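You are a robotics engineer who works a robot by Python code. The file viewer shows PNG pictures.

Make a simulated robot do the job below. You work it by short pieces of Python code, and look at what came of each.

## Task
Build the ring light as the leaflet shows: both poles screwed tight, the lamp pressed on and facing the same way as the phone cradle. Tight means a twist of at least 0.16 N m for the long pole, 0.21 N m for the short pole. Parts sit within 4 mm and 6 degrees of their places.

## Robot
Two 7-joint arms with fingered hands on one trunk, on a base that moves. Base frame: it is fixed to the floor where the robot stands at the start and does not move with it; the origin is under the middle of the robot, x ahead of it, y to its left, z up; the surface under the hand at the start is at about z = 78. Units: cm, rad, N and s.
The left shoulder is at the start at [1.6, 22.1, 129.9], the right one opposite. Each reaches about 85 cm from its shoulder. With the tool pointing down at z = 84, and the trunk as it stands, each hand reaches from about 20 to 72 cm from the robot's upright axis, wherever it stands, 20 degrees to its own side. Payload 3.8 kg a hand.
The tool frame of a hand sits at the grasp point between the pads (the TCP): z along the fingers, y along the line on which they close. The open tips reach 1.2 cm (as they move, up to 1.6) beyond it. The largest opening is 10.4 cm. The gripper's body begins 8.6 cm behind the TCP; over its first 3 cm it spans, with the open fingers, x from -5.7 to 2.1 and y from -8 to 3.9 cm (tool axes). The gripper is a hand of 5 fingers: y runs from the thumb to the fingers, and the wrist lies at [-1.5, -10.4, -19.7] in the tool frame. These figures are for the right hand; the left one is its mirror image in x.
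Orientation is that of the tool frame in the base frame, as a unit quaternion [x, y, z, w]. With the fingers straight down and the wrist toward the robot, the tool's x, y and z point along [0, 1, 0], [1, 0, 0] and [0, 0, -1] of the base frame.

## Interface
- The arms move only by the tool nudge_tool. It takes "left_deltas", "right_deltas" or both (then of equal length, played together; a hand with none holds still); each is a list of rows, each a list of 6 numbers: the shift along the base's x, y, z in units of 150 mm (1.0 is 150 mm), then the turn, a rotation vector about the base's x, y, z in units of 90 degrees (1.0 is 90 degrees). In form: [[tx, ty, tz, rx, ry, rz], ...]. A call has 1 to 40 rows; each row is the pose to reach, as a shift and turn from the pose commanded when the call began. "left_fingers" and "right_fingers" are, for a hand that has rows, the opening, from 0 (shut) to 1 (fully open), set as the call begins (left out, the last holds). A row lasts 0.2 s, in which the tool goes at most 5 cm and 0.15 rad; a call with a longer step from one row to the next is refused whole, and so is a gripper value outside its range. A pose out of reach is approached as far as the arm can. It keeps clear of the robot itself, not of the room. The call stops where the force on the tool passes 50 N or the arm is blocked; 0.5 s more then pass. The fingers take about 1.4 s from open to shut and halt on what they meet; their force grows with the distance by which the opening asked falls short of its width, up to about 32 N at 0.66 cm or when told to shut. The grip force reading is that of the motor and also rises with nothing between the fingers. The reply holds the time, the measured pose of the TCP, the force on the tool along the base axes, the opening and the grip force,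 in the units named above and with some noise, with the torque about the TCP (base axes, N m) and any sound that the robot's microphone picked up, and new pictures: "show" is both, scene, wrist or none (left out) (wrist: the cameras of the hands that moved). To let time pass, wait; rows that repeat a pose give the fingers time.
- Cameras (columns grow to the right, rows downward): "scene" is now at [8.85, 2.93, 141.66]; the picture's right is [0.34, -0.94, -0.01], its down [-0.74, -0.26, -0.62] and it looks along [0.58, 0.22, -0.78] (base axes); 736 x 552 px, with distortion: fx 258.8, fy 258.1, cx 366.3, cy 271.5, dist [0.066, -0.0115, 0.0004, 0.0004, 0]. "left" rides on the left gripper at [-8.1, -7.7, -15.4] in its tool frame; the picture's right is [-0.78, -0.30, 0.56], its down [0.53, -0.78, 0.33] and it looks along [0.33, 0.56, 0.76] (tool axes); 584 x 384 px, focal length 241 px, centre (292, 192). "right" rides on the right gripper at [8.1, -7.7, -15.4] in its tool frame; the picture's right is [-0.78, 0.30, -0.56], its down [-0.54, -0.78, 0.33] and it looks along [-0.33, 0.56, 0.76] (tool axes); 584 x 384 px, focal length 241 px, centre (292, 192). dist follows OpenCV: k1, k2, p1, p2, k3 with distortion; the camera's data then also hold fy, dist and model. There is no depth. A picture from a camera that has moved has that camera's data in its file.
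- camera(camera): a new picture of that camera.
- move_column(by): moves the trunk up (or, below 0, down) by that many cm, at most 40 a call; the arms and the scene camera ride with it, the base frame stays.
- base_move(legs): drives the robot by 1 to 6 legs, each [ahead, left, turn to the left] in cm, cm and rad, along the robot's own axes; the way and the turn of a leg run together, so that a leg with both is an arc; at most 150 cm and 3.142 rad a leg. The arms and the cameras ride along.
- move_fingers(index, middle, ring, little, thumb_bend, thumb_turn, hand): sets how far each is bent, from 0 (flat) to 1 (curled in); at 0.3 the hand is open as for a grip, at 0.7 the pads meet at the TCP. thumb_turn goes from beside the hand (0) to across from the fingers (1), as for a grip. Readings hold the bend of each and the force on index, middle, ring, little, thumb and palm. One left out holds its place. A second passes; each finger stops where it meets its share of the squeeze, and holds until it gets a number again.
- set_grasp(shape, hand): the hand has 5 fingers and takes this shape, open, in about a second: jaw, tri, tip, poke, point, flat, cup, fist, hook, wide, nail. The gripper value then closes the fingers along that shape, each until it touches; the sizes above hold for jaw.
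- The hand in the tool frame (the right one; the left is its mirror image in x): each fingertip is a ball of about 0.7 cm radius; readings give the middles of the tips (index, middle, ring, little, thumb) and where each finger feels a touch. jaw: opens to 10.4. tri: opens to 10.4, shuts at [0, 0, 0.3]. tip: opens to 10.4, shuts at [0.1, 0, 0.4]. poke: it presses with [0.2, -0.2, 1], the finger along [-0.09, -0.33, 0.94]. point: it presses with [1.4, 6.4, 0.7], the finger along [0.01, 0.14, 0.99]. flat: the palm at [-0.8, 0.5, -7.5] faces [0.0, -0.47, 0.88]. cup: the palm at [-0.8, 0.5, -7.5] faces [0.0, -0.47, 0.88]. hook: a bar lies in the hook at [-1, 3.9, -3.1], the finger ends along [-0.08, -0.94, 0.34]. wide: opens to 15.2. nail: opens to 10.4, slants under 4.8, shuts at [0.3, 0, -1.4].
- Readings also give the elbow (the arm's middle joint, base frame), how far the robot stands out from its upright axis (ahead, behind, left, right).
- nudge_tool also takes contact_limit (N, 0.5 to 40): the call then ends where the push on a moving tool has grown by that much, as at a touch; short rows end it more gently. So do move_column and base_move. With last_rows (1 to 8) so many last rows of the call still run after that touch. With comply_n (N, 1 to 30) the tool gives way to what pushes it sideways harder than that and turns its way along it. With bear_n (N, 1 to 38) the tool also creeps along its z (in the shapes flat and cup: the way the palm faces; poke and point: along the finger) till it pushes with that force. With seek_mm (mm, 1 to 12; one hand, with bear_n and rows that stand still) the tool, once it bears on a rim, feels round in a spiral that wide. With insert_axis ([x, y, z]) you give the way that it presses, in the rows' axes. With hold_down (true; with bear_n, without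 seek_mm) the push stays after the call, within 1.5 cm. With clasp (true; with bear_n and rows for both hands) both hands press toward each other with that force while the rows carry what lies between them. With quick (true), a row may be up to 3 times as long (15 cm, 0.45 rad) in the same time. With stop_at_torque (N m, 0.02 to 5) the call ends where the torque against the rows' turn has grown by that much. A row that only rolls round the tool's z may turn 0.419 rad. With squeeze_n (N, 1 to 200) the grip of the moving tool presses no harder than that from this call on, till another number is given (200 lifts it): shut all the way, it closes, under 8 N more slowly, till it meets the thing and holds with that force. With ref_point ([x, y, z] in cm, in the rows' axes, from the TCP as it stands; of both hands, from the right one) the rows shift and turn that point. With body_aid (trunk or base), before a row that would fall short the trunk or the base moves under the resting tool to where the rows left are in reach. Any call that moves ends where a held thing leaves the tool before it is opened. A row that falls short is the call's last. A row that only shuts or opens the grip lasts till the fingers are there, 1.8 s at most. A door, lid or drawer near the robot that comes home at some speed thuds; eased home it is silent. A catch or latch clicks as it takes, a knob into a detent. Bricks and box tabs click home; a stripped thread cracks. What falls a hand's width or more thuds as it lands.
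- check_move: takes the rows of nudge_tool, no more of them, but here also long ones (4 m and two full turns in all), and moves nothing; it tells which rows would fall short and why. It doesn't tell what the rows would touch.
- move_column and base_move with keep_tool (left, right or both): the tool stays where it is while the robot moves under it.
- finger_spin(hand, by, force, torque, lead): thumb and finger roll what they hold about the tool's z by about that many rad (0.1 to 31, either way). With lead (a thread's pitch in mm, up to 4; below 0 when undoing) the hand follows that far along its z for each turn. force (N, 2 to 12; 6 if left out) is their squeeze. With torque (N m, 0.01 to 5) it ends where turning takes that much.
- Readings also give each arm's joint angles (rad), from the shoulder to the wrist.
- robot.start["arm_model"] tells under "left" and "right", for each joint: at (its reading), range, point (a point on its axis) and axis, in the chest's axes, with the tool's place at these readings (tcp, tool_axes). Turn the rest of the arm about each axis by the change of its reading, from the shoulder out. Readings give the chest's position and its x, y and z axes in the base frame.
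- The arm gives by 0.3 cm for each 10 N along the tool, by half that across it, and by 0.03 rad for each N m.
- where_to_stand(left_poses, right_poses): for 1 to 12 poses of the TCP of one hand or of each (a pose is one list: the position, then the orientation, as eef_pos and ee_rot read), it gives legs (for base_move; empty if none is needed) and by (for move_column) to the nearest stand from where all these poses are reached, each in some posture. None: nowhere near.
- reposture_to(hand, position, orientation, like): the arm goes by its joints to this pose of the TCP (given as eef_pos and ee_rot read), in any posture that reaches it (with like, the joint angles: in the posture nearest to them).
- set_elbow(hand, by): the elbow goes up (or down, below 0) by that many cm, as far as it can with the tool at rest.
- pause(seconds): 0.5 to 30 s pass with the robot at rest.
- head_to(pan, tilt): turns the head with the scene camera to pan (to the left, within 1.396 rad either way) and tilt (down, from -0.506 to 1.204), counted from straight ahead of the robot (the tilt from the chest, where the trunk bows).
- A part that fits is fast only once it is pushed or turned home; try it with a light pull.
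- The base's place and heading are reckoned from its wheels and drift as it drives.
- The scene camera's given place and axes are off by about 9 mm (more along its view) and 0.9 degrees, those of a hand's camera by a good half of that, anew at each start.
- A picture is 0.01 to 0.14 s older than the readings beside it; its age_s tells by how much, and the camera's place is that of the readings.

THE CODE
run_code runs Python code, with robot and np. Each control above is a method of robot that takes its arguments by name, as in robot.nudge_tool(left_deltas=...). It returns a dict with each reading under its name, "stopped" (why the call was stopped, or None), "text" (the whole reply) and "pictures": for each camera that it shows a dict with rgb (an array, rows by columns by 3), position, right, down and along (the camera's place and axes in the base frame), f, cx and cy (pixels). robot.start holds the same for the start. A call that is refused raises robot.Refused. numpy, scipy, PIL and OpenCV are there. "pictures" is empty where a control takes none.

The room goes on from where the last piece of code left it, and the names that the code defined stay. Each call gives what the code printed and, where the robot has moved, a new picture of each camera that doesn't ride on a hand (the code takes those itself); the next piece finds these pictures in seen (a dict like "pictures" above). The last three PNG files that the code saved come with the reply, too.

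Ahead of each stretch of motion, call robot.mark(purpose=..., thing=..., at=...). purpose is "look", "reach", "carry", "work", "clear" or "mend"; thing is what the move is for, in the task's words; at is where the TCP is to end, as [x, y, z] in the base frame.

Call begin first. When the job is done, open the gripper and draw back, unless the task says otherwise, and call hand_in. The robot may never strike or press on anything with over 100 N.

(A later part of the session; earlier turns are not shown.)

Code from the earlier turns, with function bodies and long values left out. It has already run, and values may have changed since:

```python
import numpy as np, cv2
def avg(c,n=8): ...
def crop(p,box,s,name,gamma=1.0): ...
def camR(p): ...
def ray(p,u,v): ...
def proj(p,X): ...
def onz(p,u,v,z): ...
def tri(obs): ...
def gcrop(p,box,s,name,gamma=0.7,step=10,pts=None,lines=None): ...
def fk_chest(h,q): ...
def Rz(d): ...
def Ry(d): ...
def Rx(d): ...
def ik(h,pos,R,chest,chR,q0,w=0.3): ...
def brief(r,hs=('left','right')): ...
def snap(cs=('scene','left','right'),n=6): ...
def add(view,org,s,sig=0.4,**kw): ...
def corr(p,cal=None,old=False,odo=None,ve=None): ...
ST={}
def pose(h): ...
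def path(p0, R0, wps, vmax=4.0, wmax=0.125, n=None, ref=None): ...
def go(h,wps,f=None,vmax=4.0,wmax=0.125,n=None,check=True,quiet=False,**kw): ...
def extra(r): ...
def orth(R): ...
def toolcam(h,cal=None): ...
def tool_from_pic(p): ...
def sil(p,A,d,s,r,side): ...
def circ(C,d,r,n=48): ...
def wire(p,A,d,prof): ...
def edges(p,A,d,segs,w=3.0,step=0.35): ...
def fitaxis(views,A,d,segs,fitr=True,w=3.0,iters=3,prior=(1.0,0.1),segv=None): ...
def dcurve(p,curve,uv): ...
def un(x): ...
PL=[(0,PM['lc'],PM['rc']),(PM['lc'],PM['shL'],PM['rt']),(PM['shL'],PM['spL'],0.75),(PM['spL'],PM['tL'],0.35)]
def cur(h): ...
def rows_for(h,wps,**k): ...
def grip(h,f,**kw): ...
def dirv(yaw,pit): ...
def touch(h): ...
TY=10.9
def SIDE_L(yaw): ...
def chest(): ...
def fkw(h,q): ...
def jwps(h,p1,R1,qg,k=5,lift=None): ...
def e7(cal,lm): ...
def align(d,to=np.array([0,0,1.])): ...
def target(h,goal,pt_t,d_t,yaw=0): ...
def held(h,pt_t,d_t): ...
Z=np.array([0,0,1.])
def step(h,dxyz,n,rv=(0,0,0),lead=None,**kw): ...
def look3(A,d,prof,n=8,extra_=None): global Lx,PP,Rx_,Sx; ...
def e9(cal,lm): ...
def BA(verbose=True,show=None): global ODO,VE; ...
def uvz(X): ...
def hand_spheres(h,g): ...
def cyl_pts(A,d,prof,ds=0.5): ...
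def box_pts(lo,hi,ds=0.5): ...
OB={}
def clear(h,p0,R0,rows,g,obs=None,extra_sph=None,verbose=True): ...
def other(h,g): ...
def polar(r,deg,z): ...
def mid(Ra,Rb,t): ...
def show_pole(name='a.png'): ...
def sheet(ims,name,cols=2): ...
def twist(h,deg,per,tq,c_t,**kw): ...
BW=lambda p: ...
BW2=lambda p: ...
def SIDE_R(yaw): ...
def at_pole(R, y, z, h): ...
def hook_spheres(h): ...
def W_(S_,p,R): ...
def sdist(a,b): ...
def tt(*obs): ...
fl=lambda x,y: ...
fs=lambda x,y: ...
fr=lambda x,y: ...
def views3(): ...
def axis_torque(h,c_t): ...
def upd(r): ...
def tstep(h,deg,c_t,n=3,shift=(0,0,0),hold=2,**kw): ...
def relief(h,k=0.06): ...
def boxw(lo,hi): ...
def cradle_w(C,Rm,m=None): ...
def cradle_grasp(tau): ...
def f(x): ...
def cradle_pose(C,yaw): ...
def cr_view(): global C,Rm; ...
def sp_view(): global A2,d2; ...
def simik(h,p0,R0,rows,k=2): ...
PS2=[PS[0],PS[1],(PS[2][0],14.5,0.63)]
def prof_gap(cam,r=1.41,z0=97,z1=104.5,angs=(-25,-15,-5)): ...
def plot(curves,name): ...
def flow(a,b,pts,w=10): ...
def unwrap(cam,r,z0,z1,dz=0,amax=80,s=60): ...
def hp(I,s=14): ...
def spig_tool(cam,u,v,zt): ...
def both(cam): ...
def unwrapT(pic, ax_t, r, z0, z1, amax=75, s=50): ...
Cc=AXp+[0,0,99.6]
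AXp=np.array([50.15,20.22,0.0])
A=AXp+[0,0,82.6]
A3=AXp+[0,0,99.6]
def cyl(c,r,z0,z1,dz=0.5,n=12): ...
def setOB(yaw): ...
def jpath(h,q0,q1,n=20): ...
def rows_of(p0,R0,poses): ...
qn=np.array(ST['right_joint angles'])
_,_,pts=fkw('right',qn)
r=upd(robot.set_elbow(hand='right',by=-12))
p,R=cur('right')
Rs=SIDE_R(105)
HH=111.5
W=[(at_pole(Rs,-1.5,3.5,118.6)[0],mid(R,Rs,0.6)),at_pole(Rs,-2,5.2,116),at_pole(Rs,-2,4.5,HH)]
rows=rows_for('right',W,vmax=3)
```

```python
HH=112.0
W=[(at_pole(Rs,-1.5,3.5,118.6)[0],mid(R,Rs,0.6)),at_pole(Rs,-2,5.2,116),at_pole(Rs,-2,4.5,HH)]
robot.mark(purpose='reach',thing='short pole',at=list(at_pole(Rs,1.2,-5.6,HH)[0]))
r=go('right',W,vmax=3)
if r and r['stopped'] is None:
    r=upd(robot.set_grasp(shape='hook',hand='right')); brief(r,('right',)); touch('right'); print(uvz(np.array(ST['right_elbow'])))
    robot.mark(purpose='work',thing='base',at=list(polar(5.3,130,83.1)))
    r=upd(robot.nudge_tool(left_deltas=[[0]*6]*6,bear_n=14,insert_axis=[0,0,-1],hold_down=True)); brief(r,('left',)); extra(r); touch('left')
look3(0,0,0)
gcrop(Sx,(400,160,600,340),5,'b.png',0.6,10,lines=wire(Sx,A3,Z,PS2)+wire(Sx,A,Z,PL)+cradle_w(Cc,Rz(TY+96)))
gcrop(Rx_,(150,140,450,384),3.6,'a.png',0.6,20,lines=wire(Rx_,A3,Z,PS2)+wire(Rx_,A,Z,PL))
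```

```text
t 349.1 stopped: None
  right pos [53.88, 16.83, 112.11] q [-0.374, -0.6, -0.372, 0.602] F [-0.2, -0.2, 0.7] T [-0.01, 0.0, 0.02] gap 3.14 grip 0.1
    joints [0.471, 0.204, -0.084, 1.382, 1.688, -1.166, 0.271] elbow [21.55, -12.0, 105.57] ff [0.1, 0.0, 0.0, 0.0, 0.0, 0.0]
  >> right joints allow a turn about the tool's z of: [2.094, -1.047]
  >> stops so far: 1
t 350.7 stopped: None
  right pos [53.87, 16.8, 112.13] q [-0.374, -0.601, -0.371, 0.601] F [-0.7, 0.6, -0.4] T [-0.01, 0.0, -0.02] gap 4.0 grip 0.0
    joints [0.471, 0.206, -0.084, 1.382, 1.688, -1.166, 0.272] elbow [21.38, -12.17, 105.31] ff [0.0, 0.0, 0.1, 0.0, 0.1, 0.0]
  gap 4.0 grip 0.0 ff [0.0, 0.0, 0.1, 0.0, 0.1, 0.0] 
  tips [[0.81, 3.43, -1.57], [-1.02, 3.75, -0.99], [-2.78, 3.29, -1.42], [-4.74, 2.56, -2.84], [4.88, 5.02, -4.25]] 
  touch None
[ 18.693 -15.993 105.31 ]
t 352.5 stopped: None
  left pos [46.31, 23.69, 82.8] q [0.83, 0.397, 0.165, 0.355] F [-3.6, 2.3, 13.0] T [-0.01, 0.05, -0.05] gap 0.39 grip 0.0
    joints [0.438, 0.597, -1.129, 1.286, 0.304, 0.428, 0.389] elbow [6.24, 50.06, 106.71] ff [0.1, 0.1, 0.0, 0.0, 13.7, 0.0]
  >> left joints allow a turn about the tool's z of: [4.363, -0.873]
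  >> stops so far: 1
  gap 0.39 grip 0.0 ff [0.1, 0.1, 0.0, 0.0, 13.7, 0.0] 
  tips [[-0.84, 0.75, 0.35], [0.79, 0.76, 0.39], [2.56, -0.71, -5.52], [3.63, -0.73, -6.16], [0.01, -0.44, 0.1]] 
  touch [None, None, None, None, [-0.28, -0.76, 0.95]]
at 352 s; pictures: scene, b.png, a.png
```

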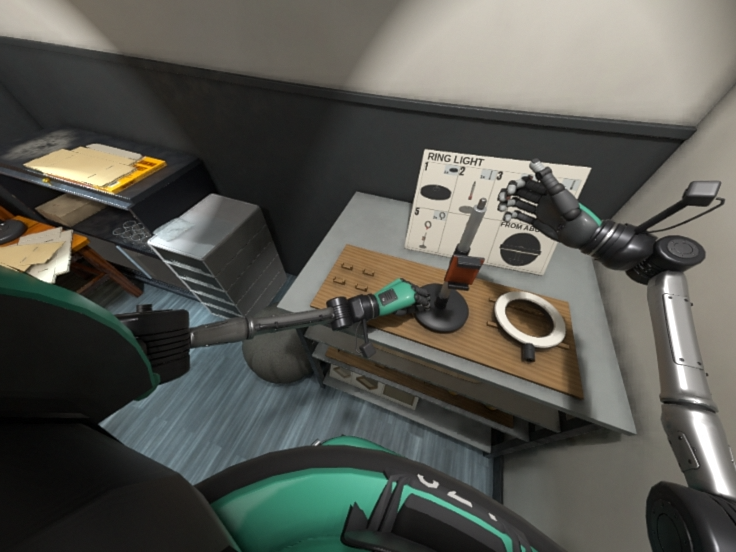

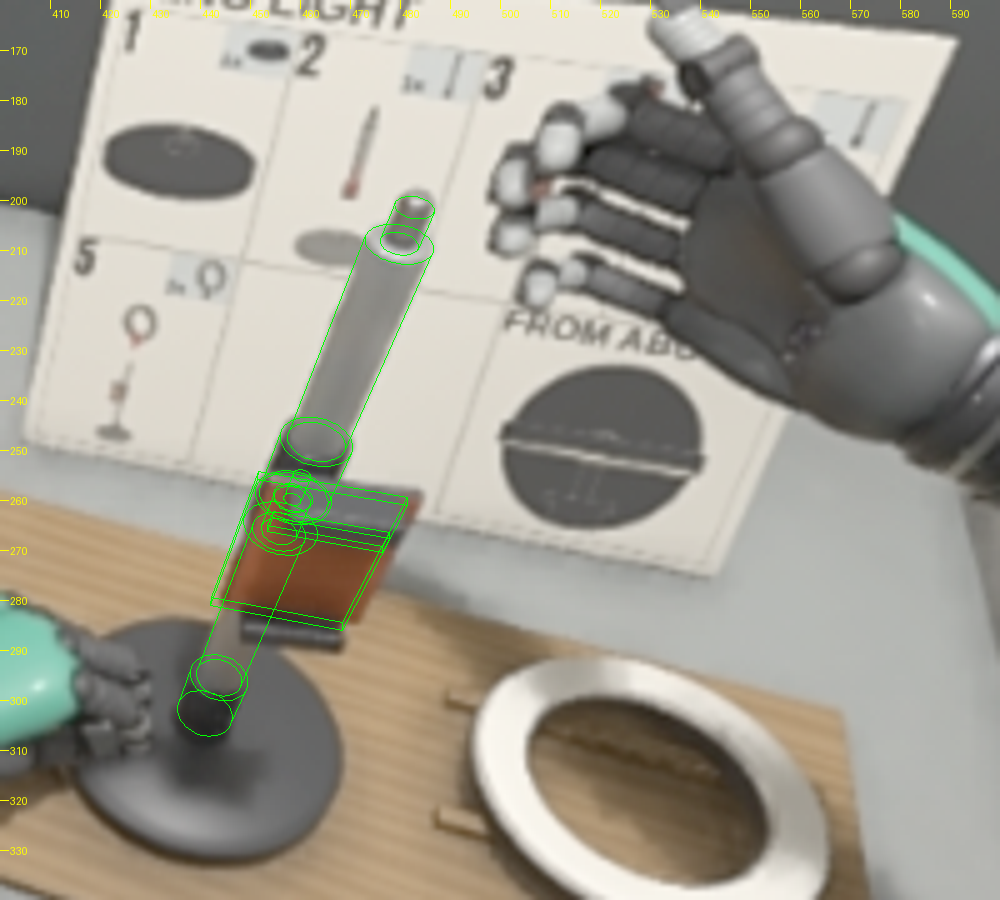

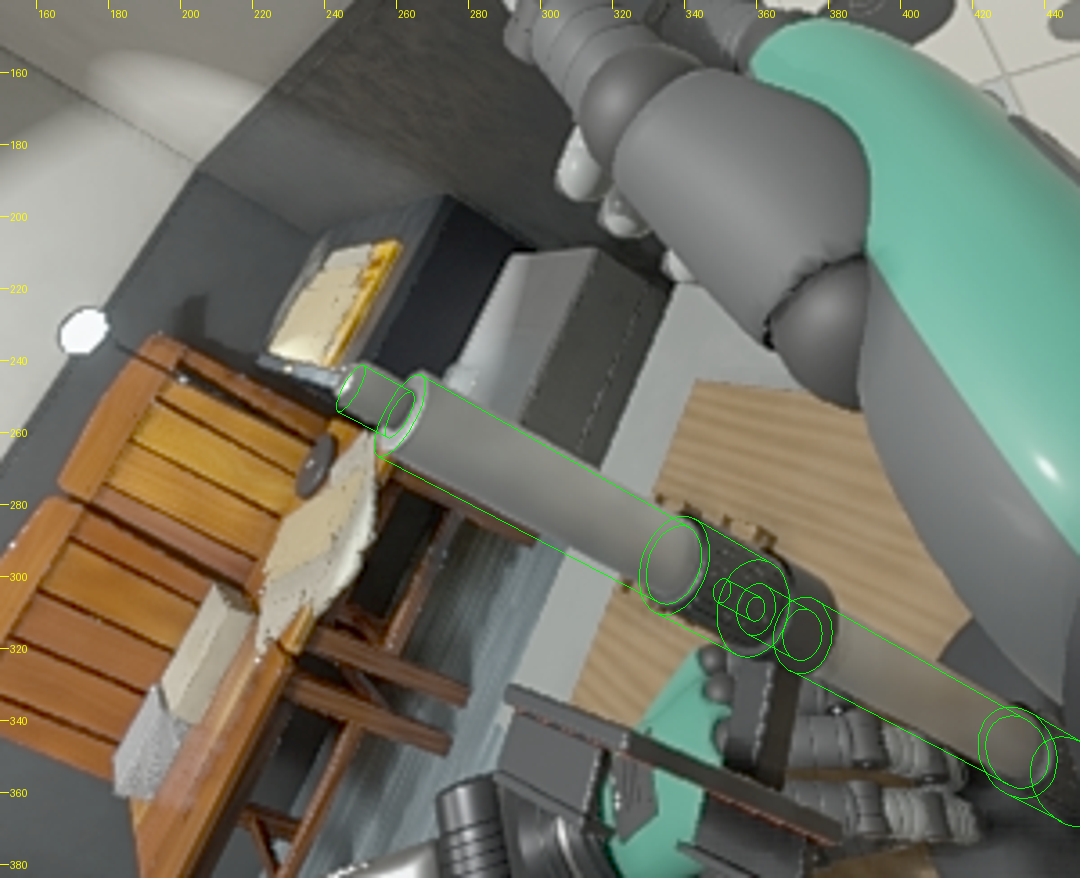

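```python
robot.mark(purpose='reach',thing='short pole',at=list(at_pole(Rs,1.2,-5.6,HH)[0]))
r=go('right',[at_pole(Rs,-1.2,0.5,HH),at_pole(Rs,-0.1,-3.9,HH),at_pole(Rs,1.2,-5.6,HH)],vmax=2.0,contact_limit=5); touch('right')
print(uvz(np.array(ST['right_elbow'])))
if r and r['stopped'] is None:
    r=upd(robot.nudge_tool(right_deltas=[[0]*6]*3,right_fingers=0,squeeze_n=8)); brief(r); touch('right'); print(r['right_mean force'],r['left_mean force'])
look3(0,0,0)
gcrop(Sx,(400,160,600,340),5,'b.png',0.6,10,lines=wire(Sx,A3,Z,PS2)+wire(Sx,A,Z,PL)+cradle_w(Cc,Rz(TY+102)))
gcrop(Rx_,(250,140,550,384),3.6,'a.png',0.6,20,lines=wire(Rx_,A3,Z,PS2)+wire(Rx_,A,Z,PL))
```

```text
t 357.3 stopped: None
  right pos [46.63, 24.52, 111.87] q [0.377, 0.599, 0.378, -0.597] F [0.4, -0.3, -0.7] T [0.04, 0.0, -0.03] gap 3.96 grip 0.1
    joints [0.323, 0.236, -0.314, 1.66, 1.632, -0.876, 0.394] elbow [17.52, -13.28, 103.21] ff [0.0, 0.0, 0.0, 0.0, 0.0, 0.0]
  >> right joints allow a turn about the tool's z of: [2.443, -1.745]
  >> stops so far: 1
  gap 3.96 grip 0.1 ff [0.0, 0.0, 0.0, 0.0, 0.0, 0.0] 
  tips [[0.82, 3.3, -1.68], [-0.99, 3.75, -0.92], [-2.91, 3.12, -1.6], [-4.67, 2.13, -3.1], [4.98, 4.79, -4.16]] 
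  touch None
[ 14.693 -16.353 103.21 ]
t 358.9 stopped: None
  left pos [46.53, 23.54, 83.29] q [0.83, 0.395, 0.165, 0.357] F [0.6, -0.4, 14.2] T [-0.01, 0.05, 0.03] gap 0.73 grip 0.2
    joints [0.442, 0.597, -1.127, 1.292, 0.304, 0.422, 0.389] elbow [6.01, 50.19, 106.97] ff [0.0, 0.0, 0.0, 0.0, 13.2, 0.0]
  right pos [46.69, 24.74, 111.92] q [0.378, 0.599, 0.377, -0.597] F [-2.4, 2.5, 0.0] T [0.02, 0.02, -0.04] gap 1.3 grip 7.9
    joints [0.323, 0.234, -0.316, 1.66, 1.632, -0.876, 0.394] elbow [17.52, -13.28, 103.21] ff [1.6, 1.0, 0.8, 0.7, 0.0, 0.0]
  gap 1.3 grip 7.9 ff [1.6, 1.0, 0.8, 0.7, 0.0, 0.0] 
  tips [[0.66, 0.46, -4.3], [-1.07, 0.18, -4.4], [-2.73, 0.12, -4.49], [-4.54, 0.82, -4.19], [4.67, 5.01, -4.22]] 
  touch [[0.57, 0.85, -4.81], [-0.99, 0.5, -4.76], [-2.71, 0.46, -4.98], [-4.9, 2.32, -6.16], None]
[-1.08, 1.62, -0.06] [0.06, -0.86, 12.65]
at 359 s; pictures: scene, b.png, a.png
```

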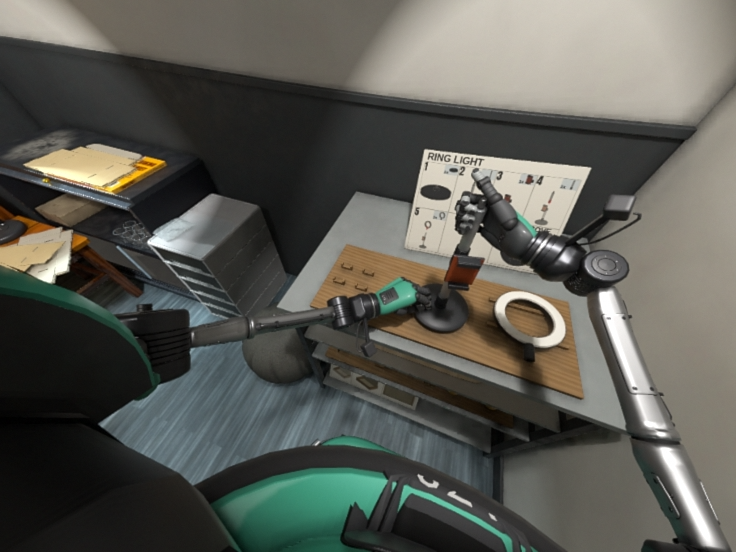

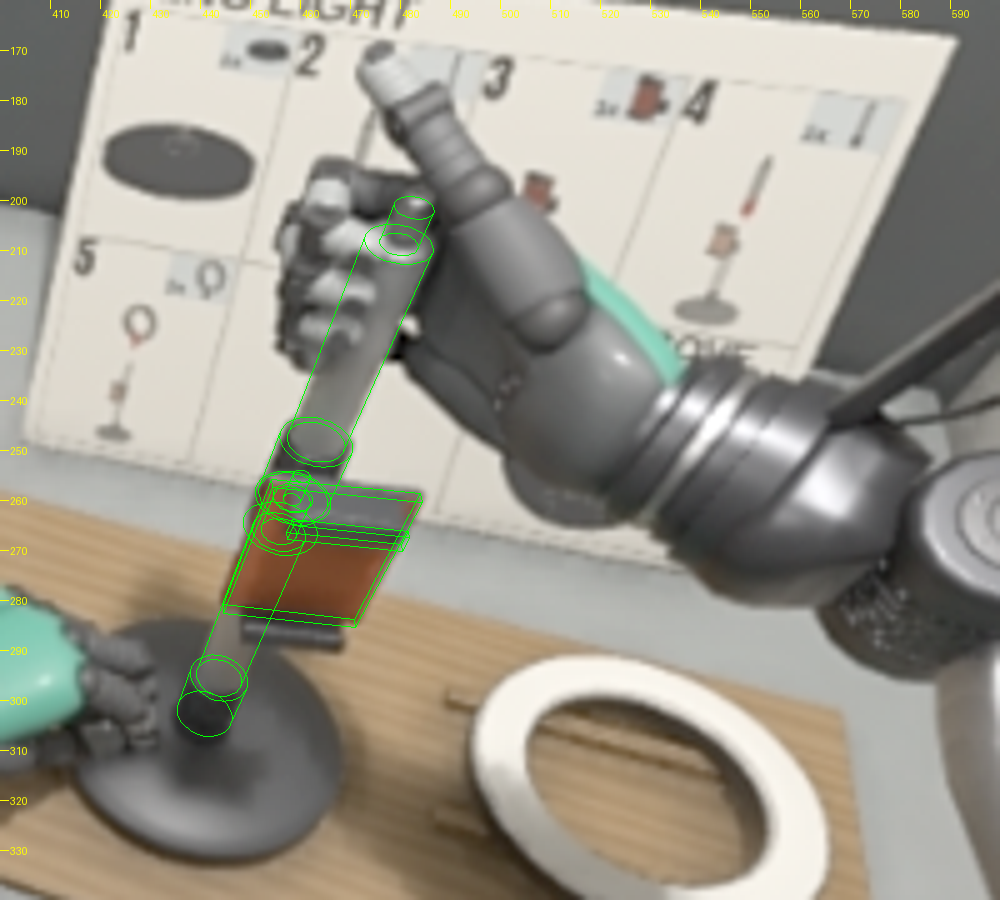

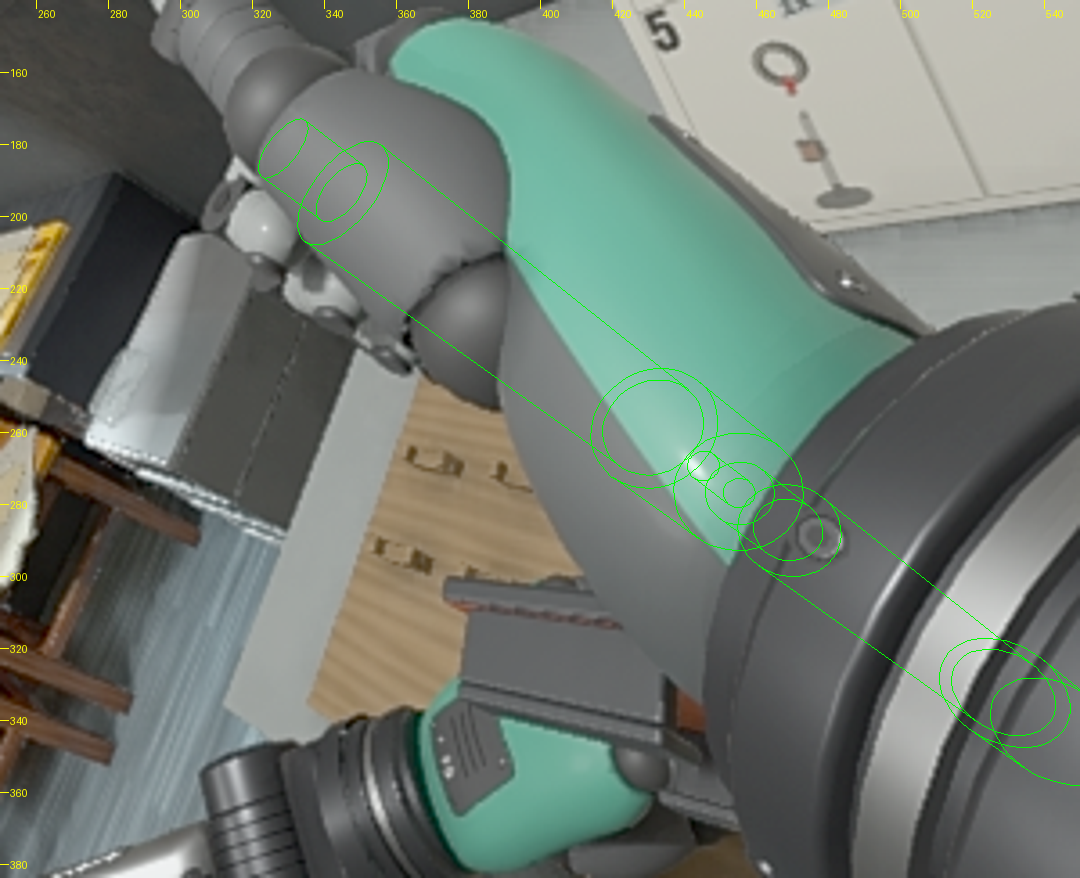

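```python
robot.mark(purpose='work',thing='short pole',at=list(at_pole(SIDE_R(85),1.0,-6.0,HH)[0]))
p,R=cur('right')
def still(h,shift,n=3,**kw):
    r=upd(robot.nudge_tool(**{h+'_deltas':[list(np.array(shift)/15)+[0,0,0]]*n},**kw)); o='left' if h=='right' else 'right'
    print('F',r.get(h+'_mean force'),'T',r[h+'_torque'],'otherF',r.get(o+'_mean force'),r['stopped']); touch(h); return r
r=still('right',R@np.array([0,0,0.22]),right_fingers=0,squeeze_n=16)
r=still('right',np.array(relief('right',0.07))+R@np.array([0,0,0.08]),right_fingers=0,squeeze_n=200)
print(axis_torque('right',[0,1.28,-5.78]))
```

```text
F [-2.28, 2.13, 1.23] T [-0.04, -0.12, -0.04] otherF [-0.83, 0.89, 13.54] None
  gap 1.03 grip 16.2 ff [1.9, 2.3, 3.0, 4.2, 0.5, 0.0] 
  tips [[0.74, 0.34, -4.58], [-1.02, 0.05, -4.68], [-2.67, 0.04, -4.81], [-4.45, 0.64, -4.42], [4.0, 5.35, -4.39]] 
  touch [[0.64, 0.79, -4.98], [-1.04, 0.53, -5.13], [-2.74, 0.38, -5.17], [-4.99, 2.21, -6.44], [2.39, 1.21, -6.29]]
F [0.46, 2.59, 1.0] T [-0.03, -0.43, 0.17] otherF [-0.78, 0.38, 14.19] None
  gap 0.61 grip 31.8 ff [5.9, 5.5, 7.9, 9.9, 2.0, 0.1] 
  tips [[0.65, -0.04, -5.17], [-0.92, -0.12, -5.31], [-2.68, -0.18, -5.29], [-4.35, 0.42, -4.68], [4.55, 5.11, -4.31]] 
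  touch [[0.64, 0.34, -5.48], [-0.96, 0.24, -5.55], [-2.73, 0.21, -5.6], [-4.82, 2.16, -6.62], [2.43, 0.89, -6.47]]
(np.float64(0.054), np.float64(0.002))
at 361 s; pictures: scene
```

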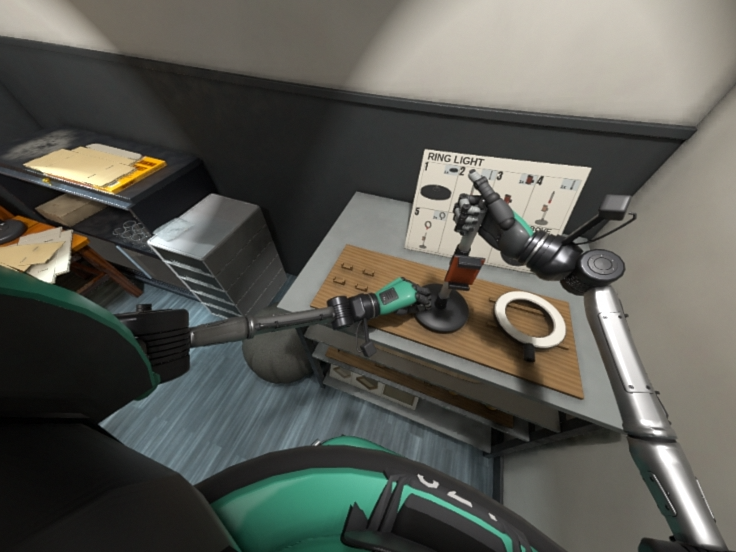

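```python
CT=[0,1.05,-6.15]
def tilt_view():
    global Lx
    Lx=corr(snap(cs=('left',),n=4)['left']); return Lx
L0=tilt_view()
for i in range(3):
    r=tstep('right',-5,CT,n=2,shift=relief('right',0.06))
    if axis_torque('right',CT)[0]>0.22 or np.hypot(*r['right_mean force'][:2])>5: break
touch('right'); print(uvz(np.array(ST['right_elbow'])))
look3(0,0,0)
gcrop(Sx,(400,160,600,340),5,'b.png',0.6,10,lines=wire(Sx,A3,Z,PS2)+wire(Sx,A,Z,PL)+cradle_w(Cc,Rz(TY+102)))
gcrop(Lx,(120,0,420,310),3.6,'c.png',0.6,10,lines=wire(Lx,A3,Z,PS2)+wire(Lx,A,Z,PL))
```

```text
turned -4.4 Taxis (np.float64(0.05), np.float64(0.0)) F [2.45, 4.34, 1.81] T [0.23, -0.71, 0.32] ff [6.7, 9.4, 12.8, 13.2, 7.1, 3.6] other F [-0.54, -0.03, 14.49] None
turned -5.2 Taxis (np.float64(-0.044), np.float64(-0.017)) F [2.51, 2.72, 0.59] T [0.31, -0.42, 0.17] ff [10.2, 14.8, 15.9, 11.4, 10.6, 9.9] other F [-1.54, 0.04, 14.27] None
turned -5.1 Taxis (np.float64(0.066), np.float64(0.057)) F [1.74, 1.48, 2.21] T [0.25, -0.46, 0.2] ff [10.7, 14.3, 18.2, 10.1, 11.6, 11.6] other F [-1.06, -0.19, 14.62] None
  gap 0.33 grip 32.2 ff [10.7, 14.3, 18.2, 10.1, 11.6, 11.6] 
  tips [[0.67, -0.61, -6.26], [-1.04, -0.67, -6.52], [-2.74, -0.66, -6.2], [-4.42, 0.17, -5.19], [5.2, 4.68, -4.21]] 
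  touch [[0.53, -0.16, -6.35], [-0.98, 1.78, -6.05], [-2.87, 1.89, -6.4], [-4.8, 1.81, -6.88], [2.28, 0.65, -6.86]]
[ 12.162 -14.899 102.23 ]
at 365 s; pictures: scene, b.png, c.png
```

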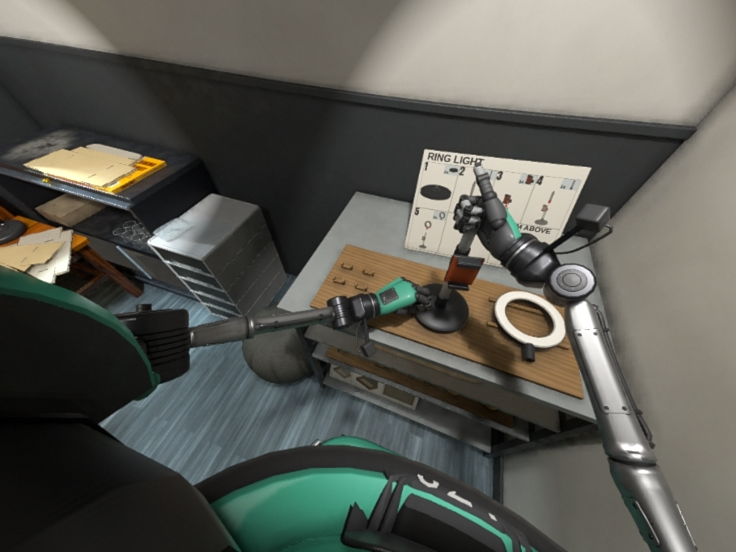

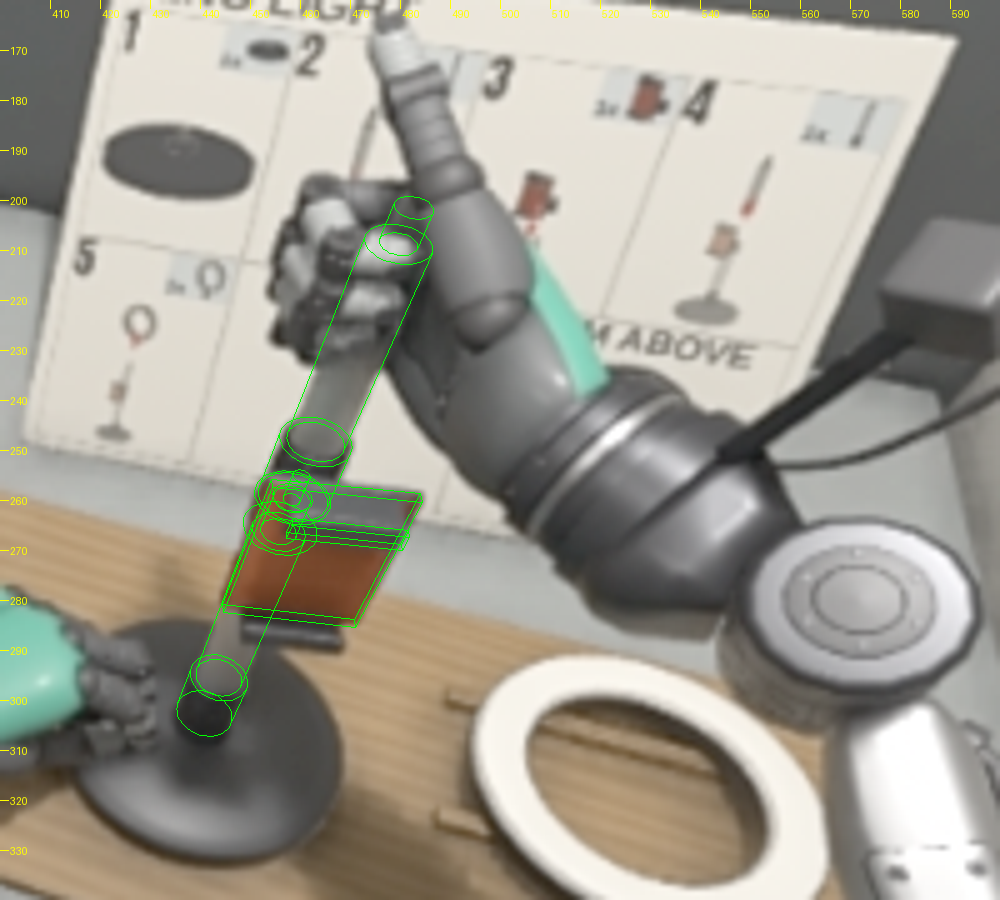

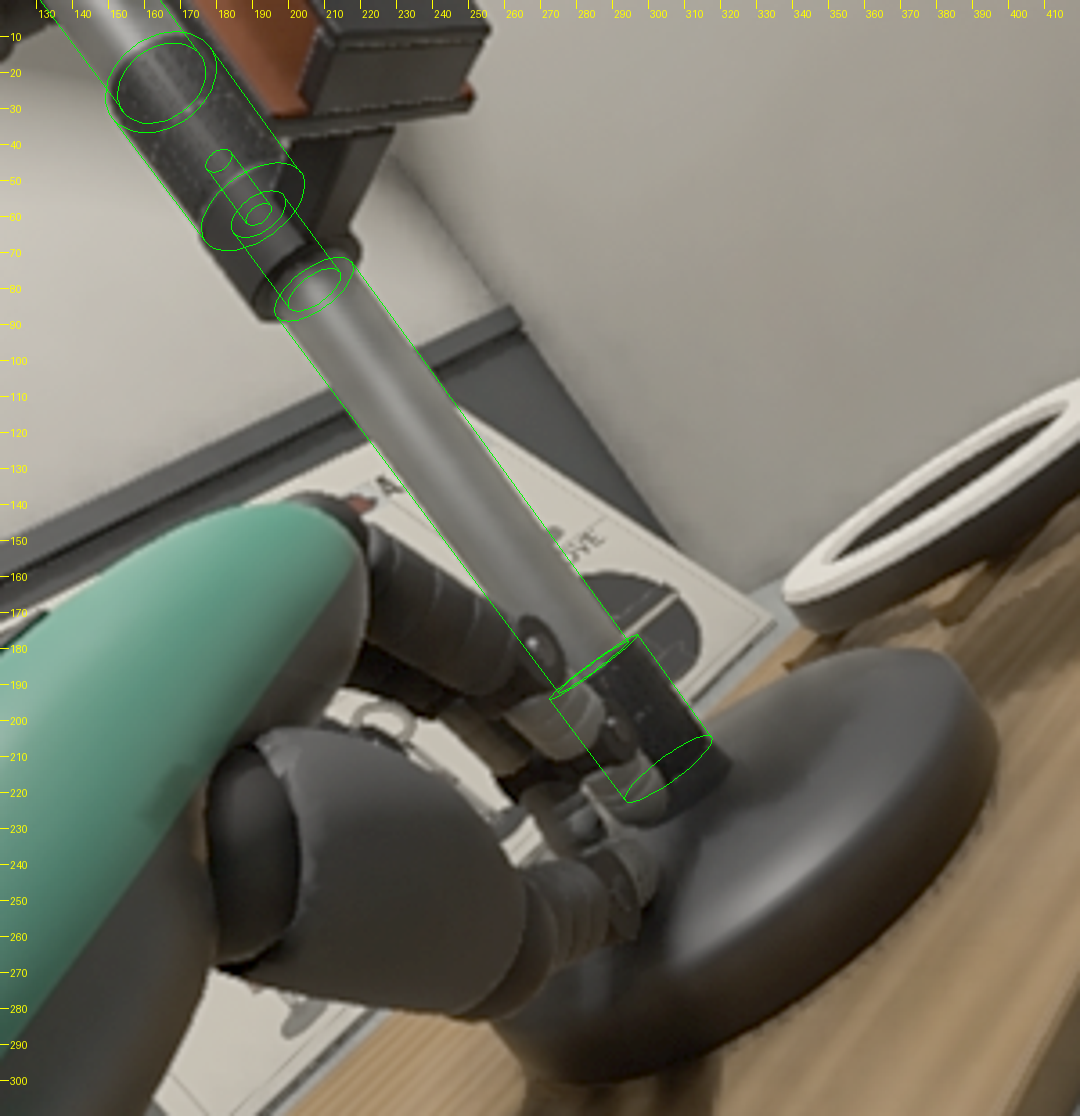

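```python
p,R=cur('right'); print(R.T@(AXp+[0,0,HH]-p))
CT=[0,0.8,-6.45]
for i in range(4):
    r=tstep('right',-4.5,CT,n=2,hold=3,shift=relief('right',0.06))
    if np.mean(axis_torque('right',CT))>0.24 or np.hypot(*r['right_mean force'][:2])>5: break
touch('right'); print(uvz(np.array(ST['right_elbow'])), ST['right_joint angles'])
look3(0,0,0)
gcrop(Sx,(400,160,600,340),5,'b.png',0.6,10,lines=wire(Sx,A3,Z,PS2)+wire(Sx,A,Z,PL)+cradle_w(Cc,Rz(TY+102)))
gcrop(Lx,(120,0,420,310),3.6,'c.png',0.6,10,lines=wire(Lx,A3,Z,PS2)+wire(Lx,A,Z,PL))
```

```text
[-0.19   0.806 -6.51 ]
turned -4.6 Taxis (np.float64(-0.003), np.float64(-0.018)) F [0.78, 0.22, 2.92] T [0.32, -0.48, 0.05] ff [10.4, 14.9, 18.7, 12.1, 12.2, 12.7] other F [-0.55, 0.41, 15.2] None
turned -4.6 Taxis (np.float64(-0.097), np.float64(0.051)) F [-1.08, -0.32, 1.38] T [0.15, -0.41, -0.17] ff [10.2, 14.2, 18.1, 11.6, 11.8, 13.2] other F [0.02, -0.63, 13.98] None
turned -4.5 Taxis (np.float64(0.091), np.float64(0.084)) F [-1.18, -0.83, 2.73] T [0.07, -0.5, 0.01] ff [10.1, 14.1, 18.3, 11.9, 11.5, 12.9] other F [0.0, -0.73, 13.41] None
turned -4.6 Taxis (np.float64(0.044), np.float64(0.03)) F [0.09, -0.61, 3.5] T [0.01, -0.55, 0.05] ff [9.9, 14.2, 17.3, 12.1, 11.0, 12.4] other F [0.4, -1.06, 13.21] None
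  gap 0.27 grip 32.2 ff [9.9, 14.2, 17.3, 12.1, 11.0, 12.4] 
  tips [[0.67, -0.61, -6.26], [-1.03, -0.84, -6.6], [-2.68, -0.72, -6.3], [-4.42, -0.03, -5.3], [5.2, 4.68, -4.21]] 
  touch [[0.37, -0.28, -6.34], [-1.0, -0.25, -6.6], [-2.94, 1.91, -6.35], [-4.83, 1.8, -7.03], [2.3, 0.62, -6.81]]
[  9.559 -11.546 101.45 ] [0.136, 0.082, -0.398, 1.868, 0.588, -0.389, 1.138]
at 370 s; pictures: scene, b.png, c.png
```

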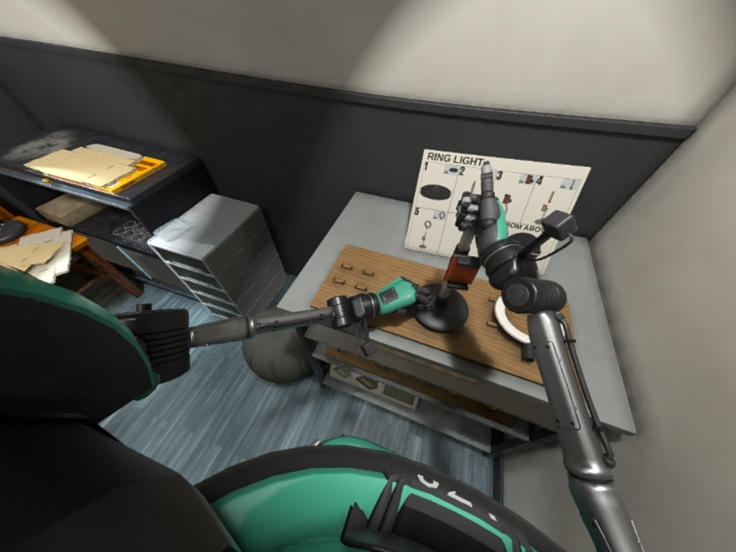

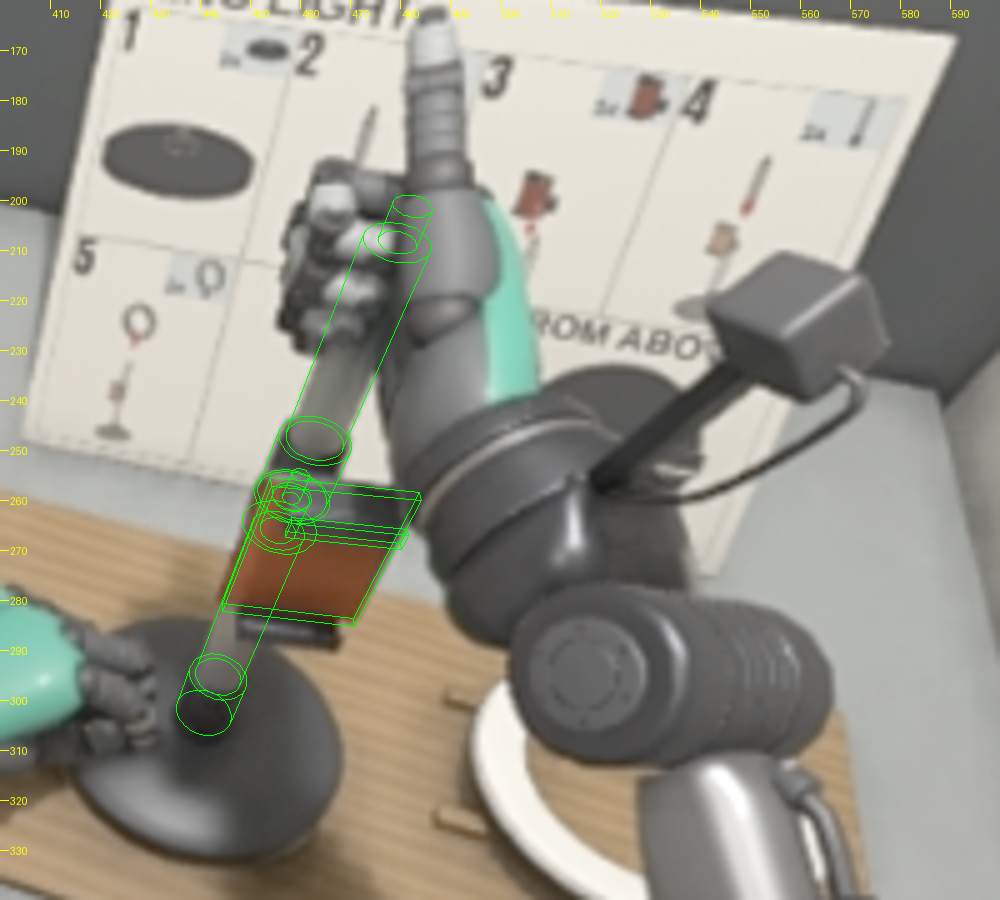

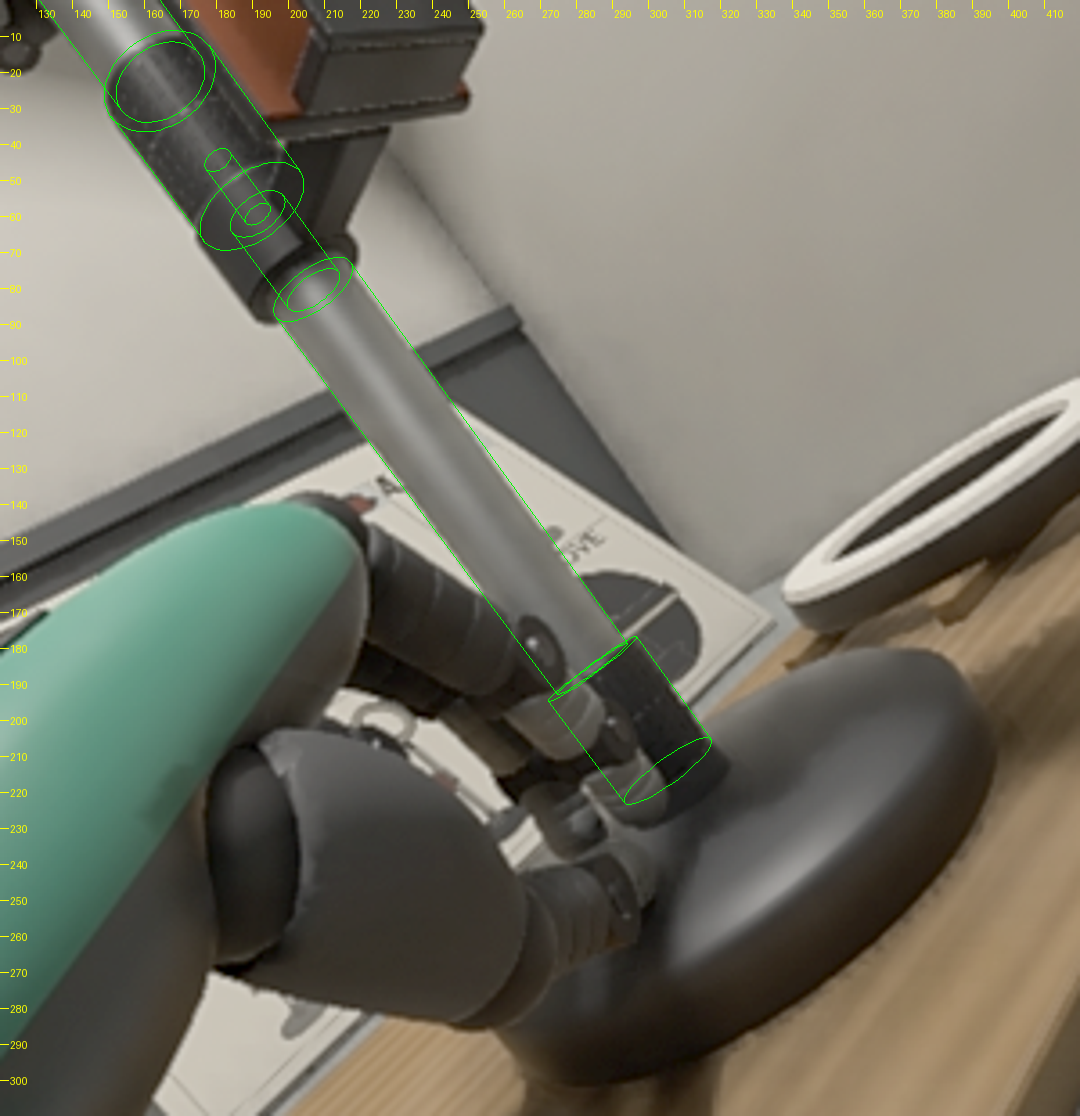

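```python
p,R=cur('right'); print(p, np.degrees(np.arctan2(R[1,2],R[0,2]))-TY, R[2])
c=p+R@np.array(CT); poses=[(c-Rz(-a)@R@np.array(CT),Rz(-a)@R) for a in range(5,71,5)]
rows=rows_of(p,R,poses); print(robot.check_move(right_deltas=rows)['text'])
q=np.array(ST['right_joint angles'])
for a,(pp,RR) in zip(range(5,71,5),poses):
    q,e,pts=ik('right',pp,RR,*chest(),q); print(a,q.round(2),round(e,2),uvz(pts[3]).round(1))
setOB(101)
HS=hook_spheres('right')
for a,(pp,RR) in zip(range(5,71,5),poses):
    C=HS[:,:3]@RR.T+pp; print(a,(np.linalg.norm(C[:,None]-OB['cradle'][None],axis=2)-HS[:,3:4]).min().round(2),end='; ')
```

```text
[ 50.374  26.837 112.118] 71.64426383045068 [1.    0.015 0.01 ]
every row is in reach
right fingertips at the last pose, as now bent (base frame): [[50.1, 21.6, 112.8], [49.8, 21.8, 111.1], [50.1, 21.7, 109.4], [51.2, 21.3, 107.7], [53.3, 16.9, 117.3]]
5 [ 0.08 -0.05 -0.35  1.87  0.44 -0.4   1.14] 0.0 [  8.  -8. 101.]
10 [ 0.03 -0.18 -0.31  1.87  0.3  -0.38  1.12] 0.0 [  6.6  -4.5 101.3]
15 [-0.01 -0.3  -0.28  1.87  0.18 -0.36  1.1 ] 0.0 [  5.4  -1.  102.2]
20 [-0.05 -0.4  -0.27  1.85  0.01 -0.31  1.15] 0.0 [  4.5   1.7 103.2]
25 [-0.04 -0.4  -0.3   1.83 -0.44 -0.28  1.58] 0.02 [  4.5   1.8 103.2]
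30 [-0.03 -0.4  -0.34  1.81 -0.88 -0.31  2.01] 0.02 [  4.8   1.9 103.3]
35 [-0.02 -0.4  -0.37  1.77 -1.2  -0.39  2.32] 0.01 [  5.2   2.  103.4]
40 [ 0.01 -0.4  -0.41  1.73 -1.4  -0.49  2.51] 0.0 [  5.8   2.  103.4]
45 [ 0.04 -0.4  -0.43  1.68 -1.53 -0.6   2.64] 0.0 [  6.6   2.1 103.6]
50 [ 0.08 -0.4  -0.46  1.63 -1.6  -0.72  2.72] 0.0 [  7.6   2.2 103.7]
55 [ 0.13 -0.4  -0.48  1.57 -1.65 -0.85  2.78] 0.0 [  8.8   2.2 104. ]
60 [ 0.18 -0.4  -0.51  1.5  -1.68 -0.97  2.82] 0.0 [ 10.1   2.3 104.3]
65 [ 0.24 -0.4  -0.53  1.43 -1.69 -1.1   2.86] 0.0 [ 11.6   2.3 104.8]
70 [ 0.3  -0.4  -0.55  1.35 -1.68 -1.23  2.89] 0.0 [ 13.2   2.4 105.4]
5 1.48; 10 1.45; 15 1.43; 20 1.42; 25 1.42; 30 1.42; 35 1.42; 40 1.41; 45 1.42; 50 1.43; 55 1.44; 60 1.46; 65 1.5; 70 1.57;
at 370 s; pictures: scene
```

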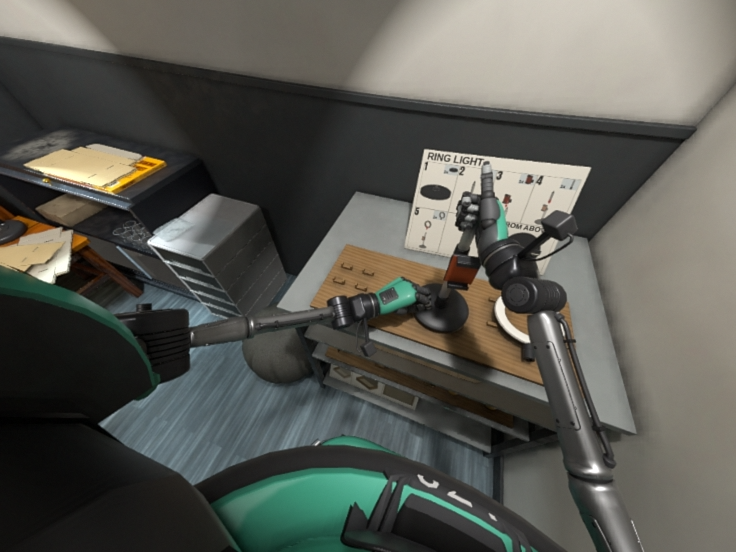

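```python
rr=[robot.camera(camera='right') for i in range(3)]; print([ (x.get('right_torque'),x.get('right_wrist_force'),x.get('time_s')) for x in rr])
for i in range(5):
    r=tstep('right',-6,CT,n=3,hold=2,shift=relief('right',0.05)); print('   ',ST['right_joint angles'],uvz(np.array(ST['right_elbow'])).round(1))
    if r['stopped'] or np.mean(axis_torque('right',CT))>0.14 or np.hypot(*r['right_mean force'][:2])>4.5: break
touch('right')
look3(0,0,0)
gcrop(Sx,(400,160,600,340),5,'b.png',0.6,10,lines=wire(Sx,A3,Z,PS2)+wire(Sx,A,Z,PL)+cradle_w(Cc,Rz(TY+102)))
gcrop(Lx,(60,0,420,310),3.3,'c.png',0.6,10,lines=wire(Lx,A3,Z,PS2)+wire(Lx,A,Z,PL))
```

```text
[(None, None, None), (None, None, None), (None, None, None)]
turned -5.8 Taxis (np.float64(0.072), np.float64(0.082)) F [0.97, 0.61, 1.09] T [0.22, -0.56, 0.13] ff [9.4, 14.3, 18.7, 11.2, 10.8, 12.4] other F [-0.38, -0.24, 14.27] None
    [0.087, -0.016, -0.375, 1.878, 0.356, -0.377, 1.243] [  8.2  -9.  100.9]
turned -6.3 Taxis (np.float64(0.047), np.float64(0.125)) F [-0.92, 1.34, 2.03] T [0.15, -0.5, -0.03] ff [9.3, 14.4, 18.7, 10.7, 10.9, 11.7] other F [0.65, -0.86, 12.98] None
    [0.044, -0.131, -0.353, 1.878, 0.106, -0.365, 1.351] [  7.   -5.6 101.3]
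turned -5.7 Taxis (np.float64(0.122), np.float64(0.117)) F [0.12, -1.49, 1.13] T [0.04, -0.62, 0.16] ff [8.7, 14.3, 18.8, 10.2, 10.4, 12.1] other F [-0.47, 0.93, 14.96] None
    [0.262, 0.223, -0.684, 1.864, -0.689, -0.553, 2.513] [ 12.9 -15.  102.4]
turned -5.9 Taxis (np.float64(0.177), np.float64(0.176)) F [0.06, -0.75, -3.14] T [0.15, -0.68, 0.2] ff [7.5, 14.5, 18.4, 10.1, 9.0, 11.2] other F [-0.72, 0.27, 14.47] None
    [0.227, 0.134, -0.661, 1.845, -0.831, -0.614, 2.546] [ 11.7 -12.4 102. ]
  gap 0.27 grip 31.3 ff [7.5, 14.5, 18.4, 10.1, 9.0, 11.2] 
  tips [[0.83, -0.62, -6.39], [-1.03, -0.82, -6.7], [-2.73, -0.81, -6.46], [-4.42, -0.03, -5.3], [5.2, 4.68, -4.21]] 
  touch [[0.41, -0.29, -6.53], [-0.99, -0.29, -6.62], [-2.9, 1.77, -6.41], [-4.84, 1.73, -6.95], [2.2, 0.49, -6.83]]
at 376 s; pictures: scene, b.png, c.png
```

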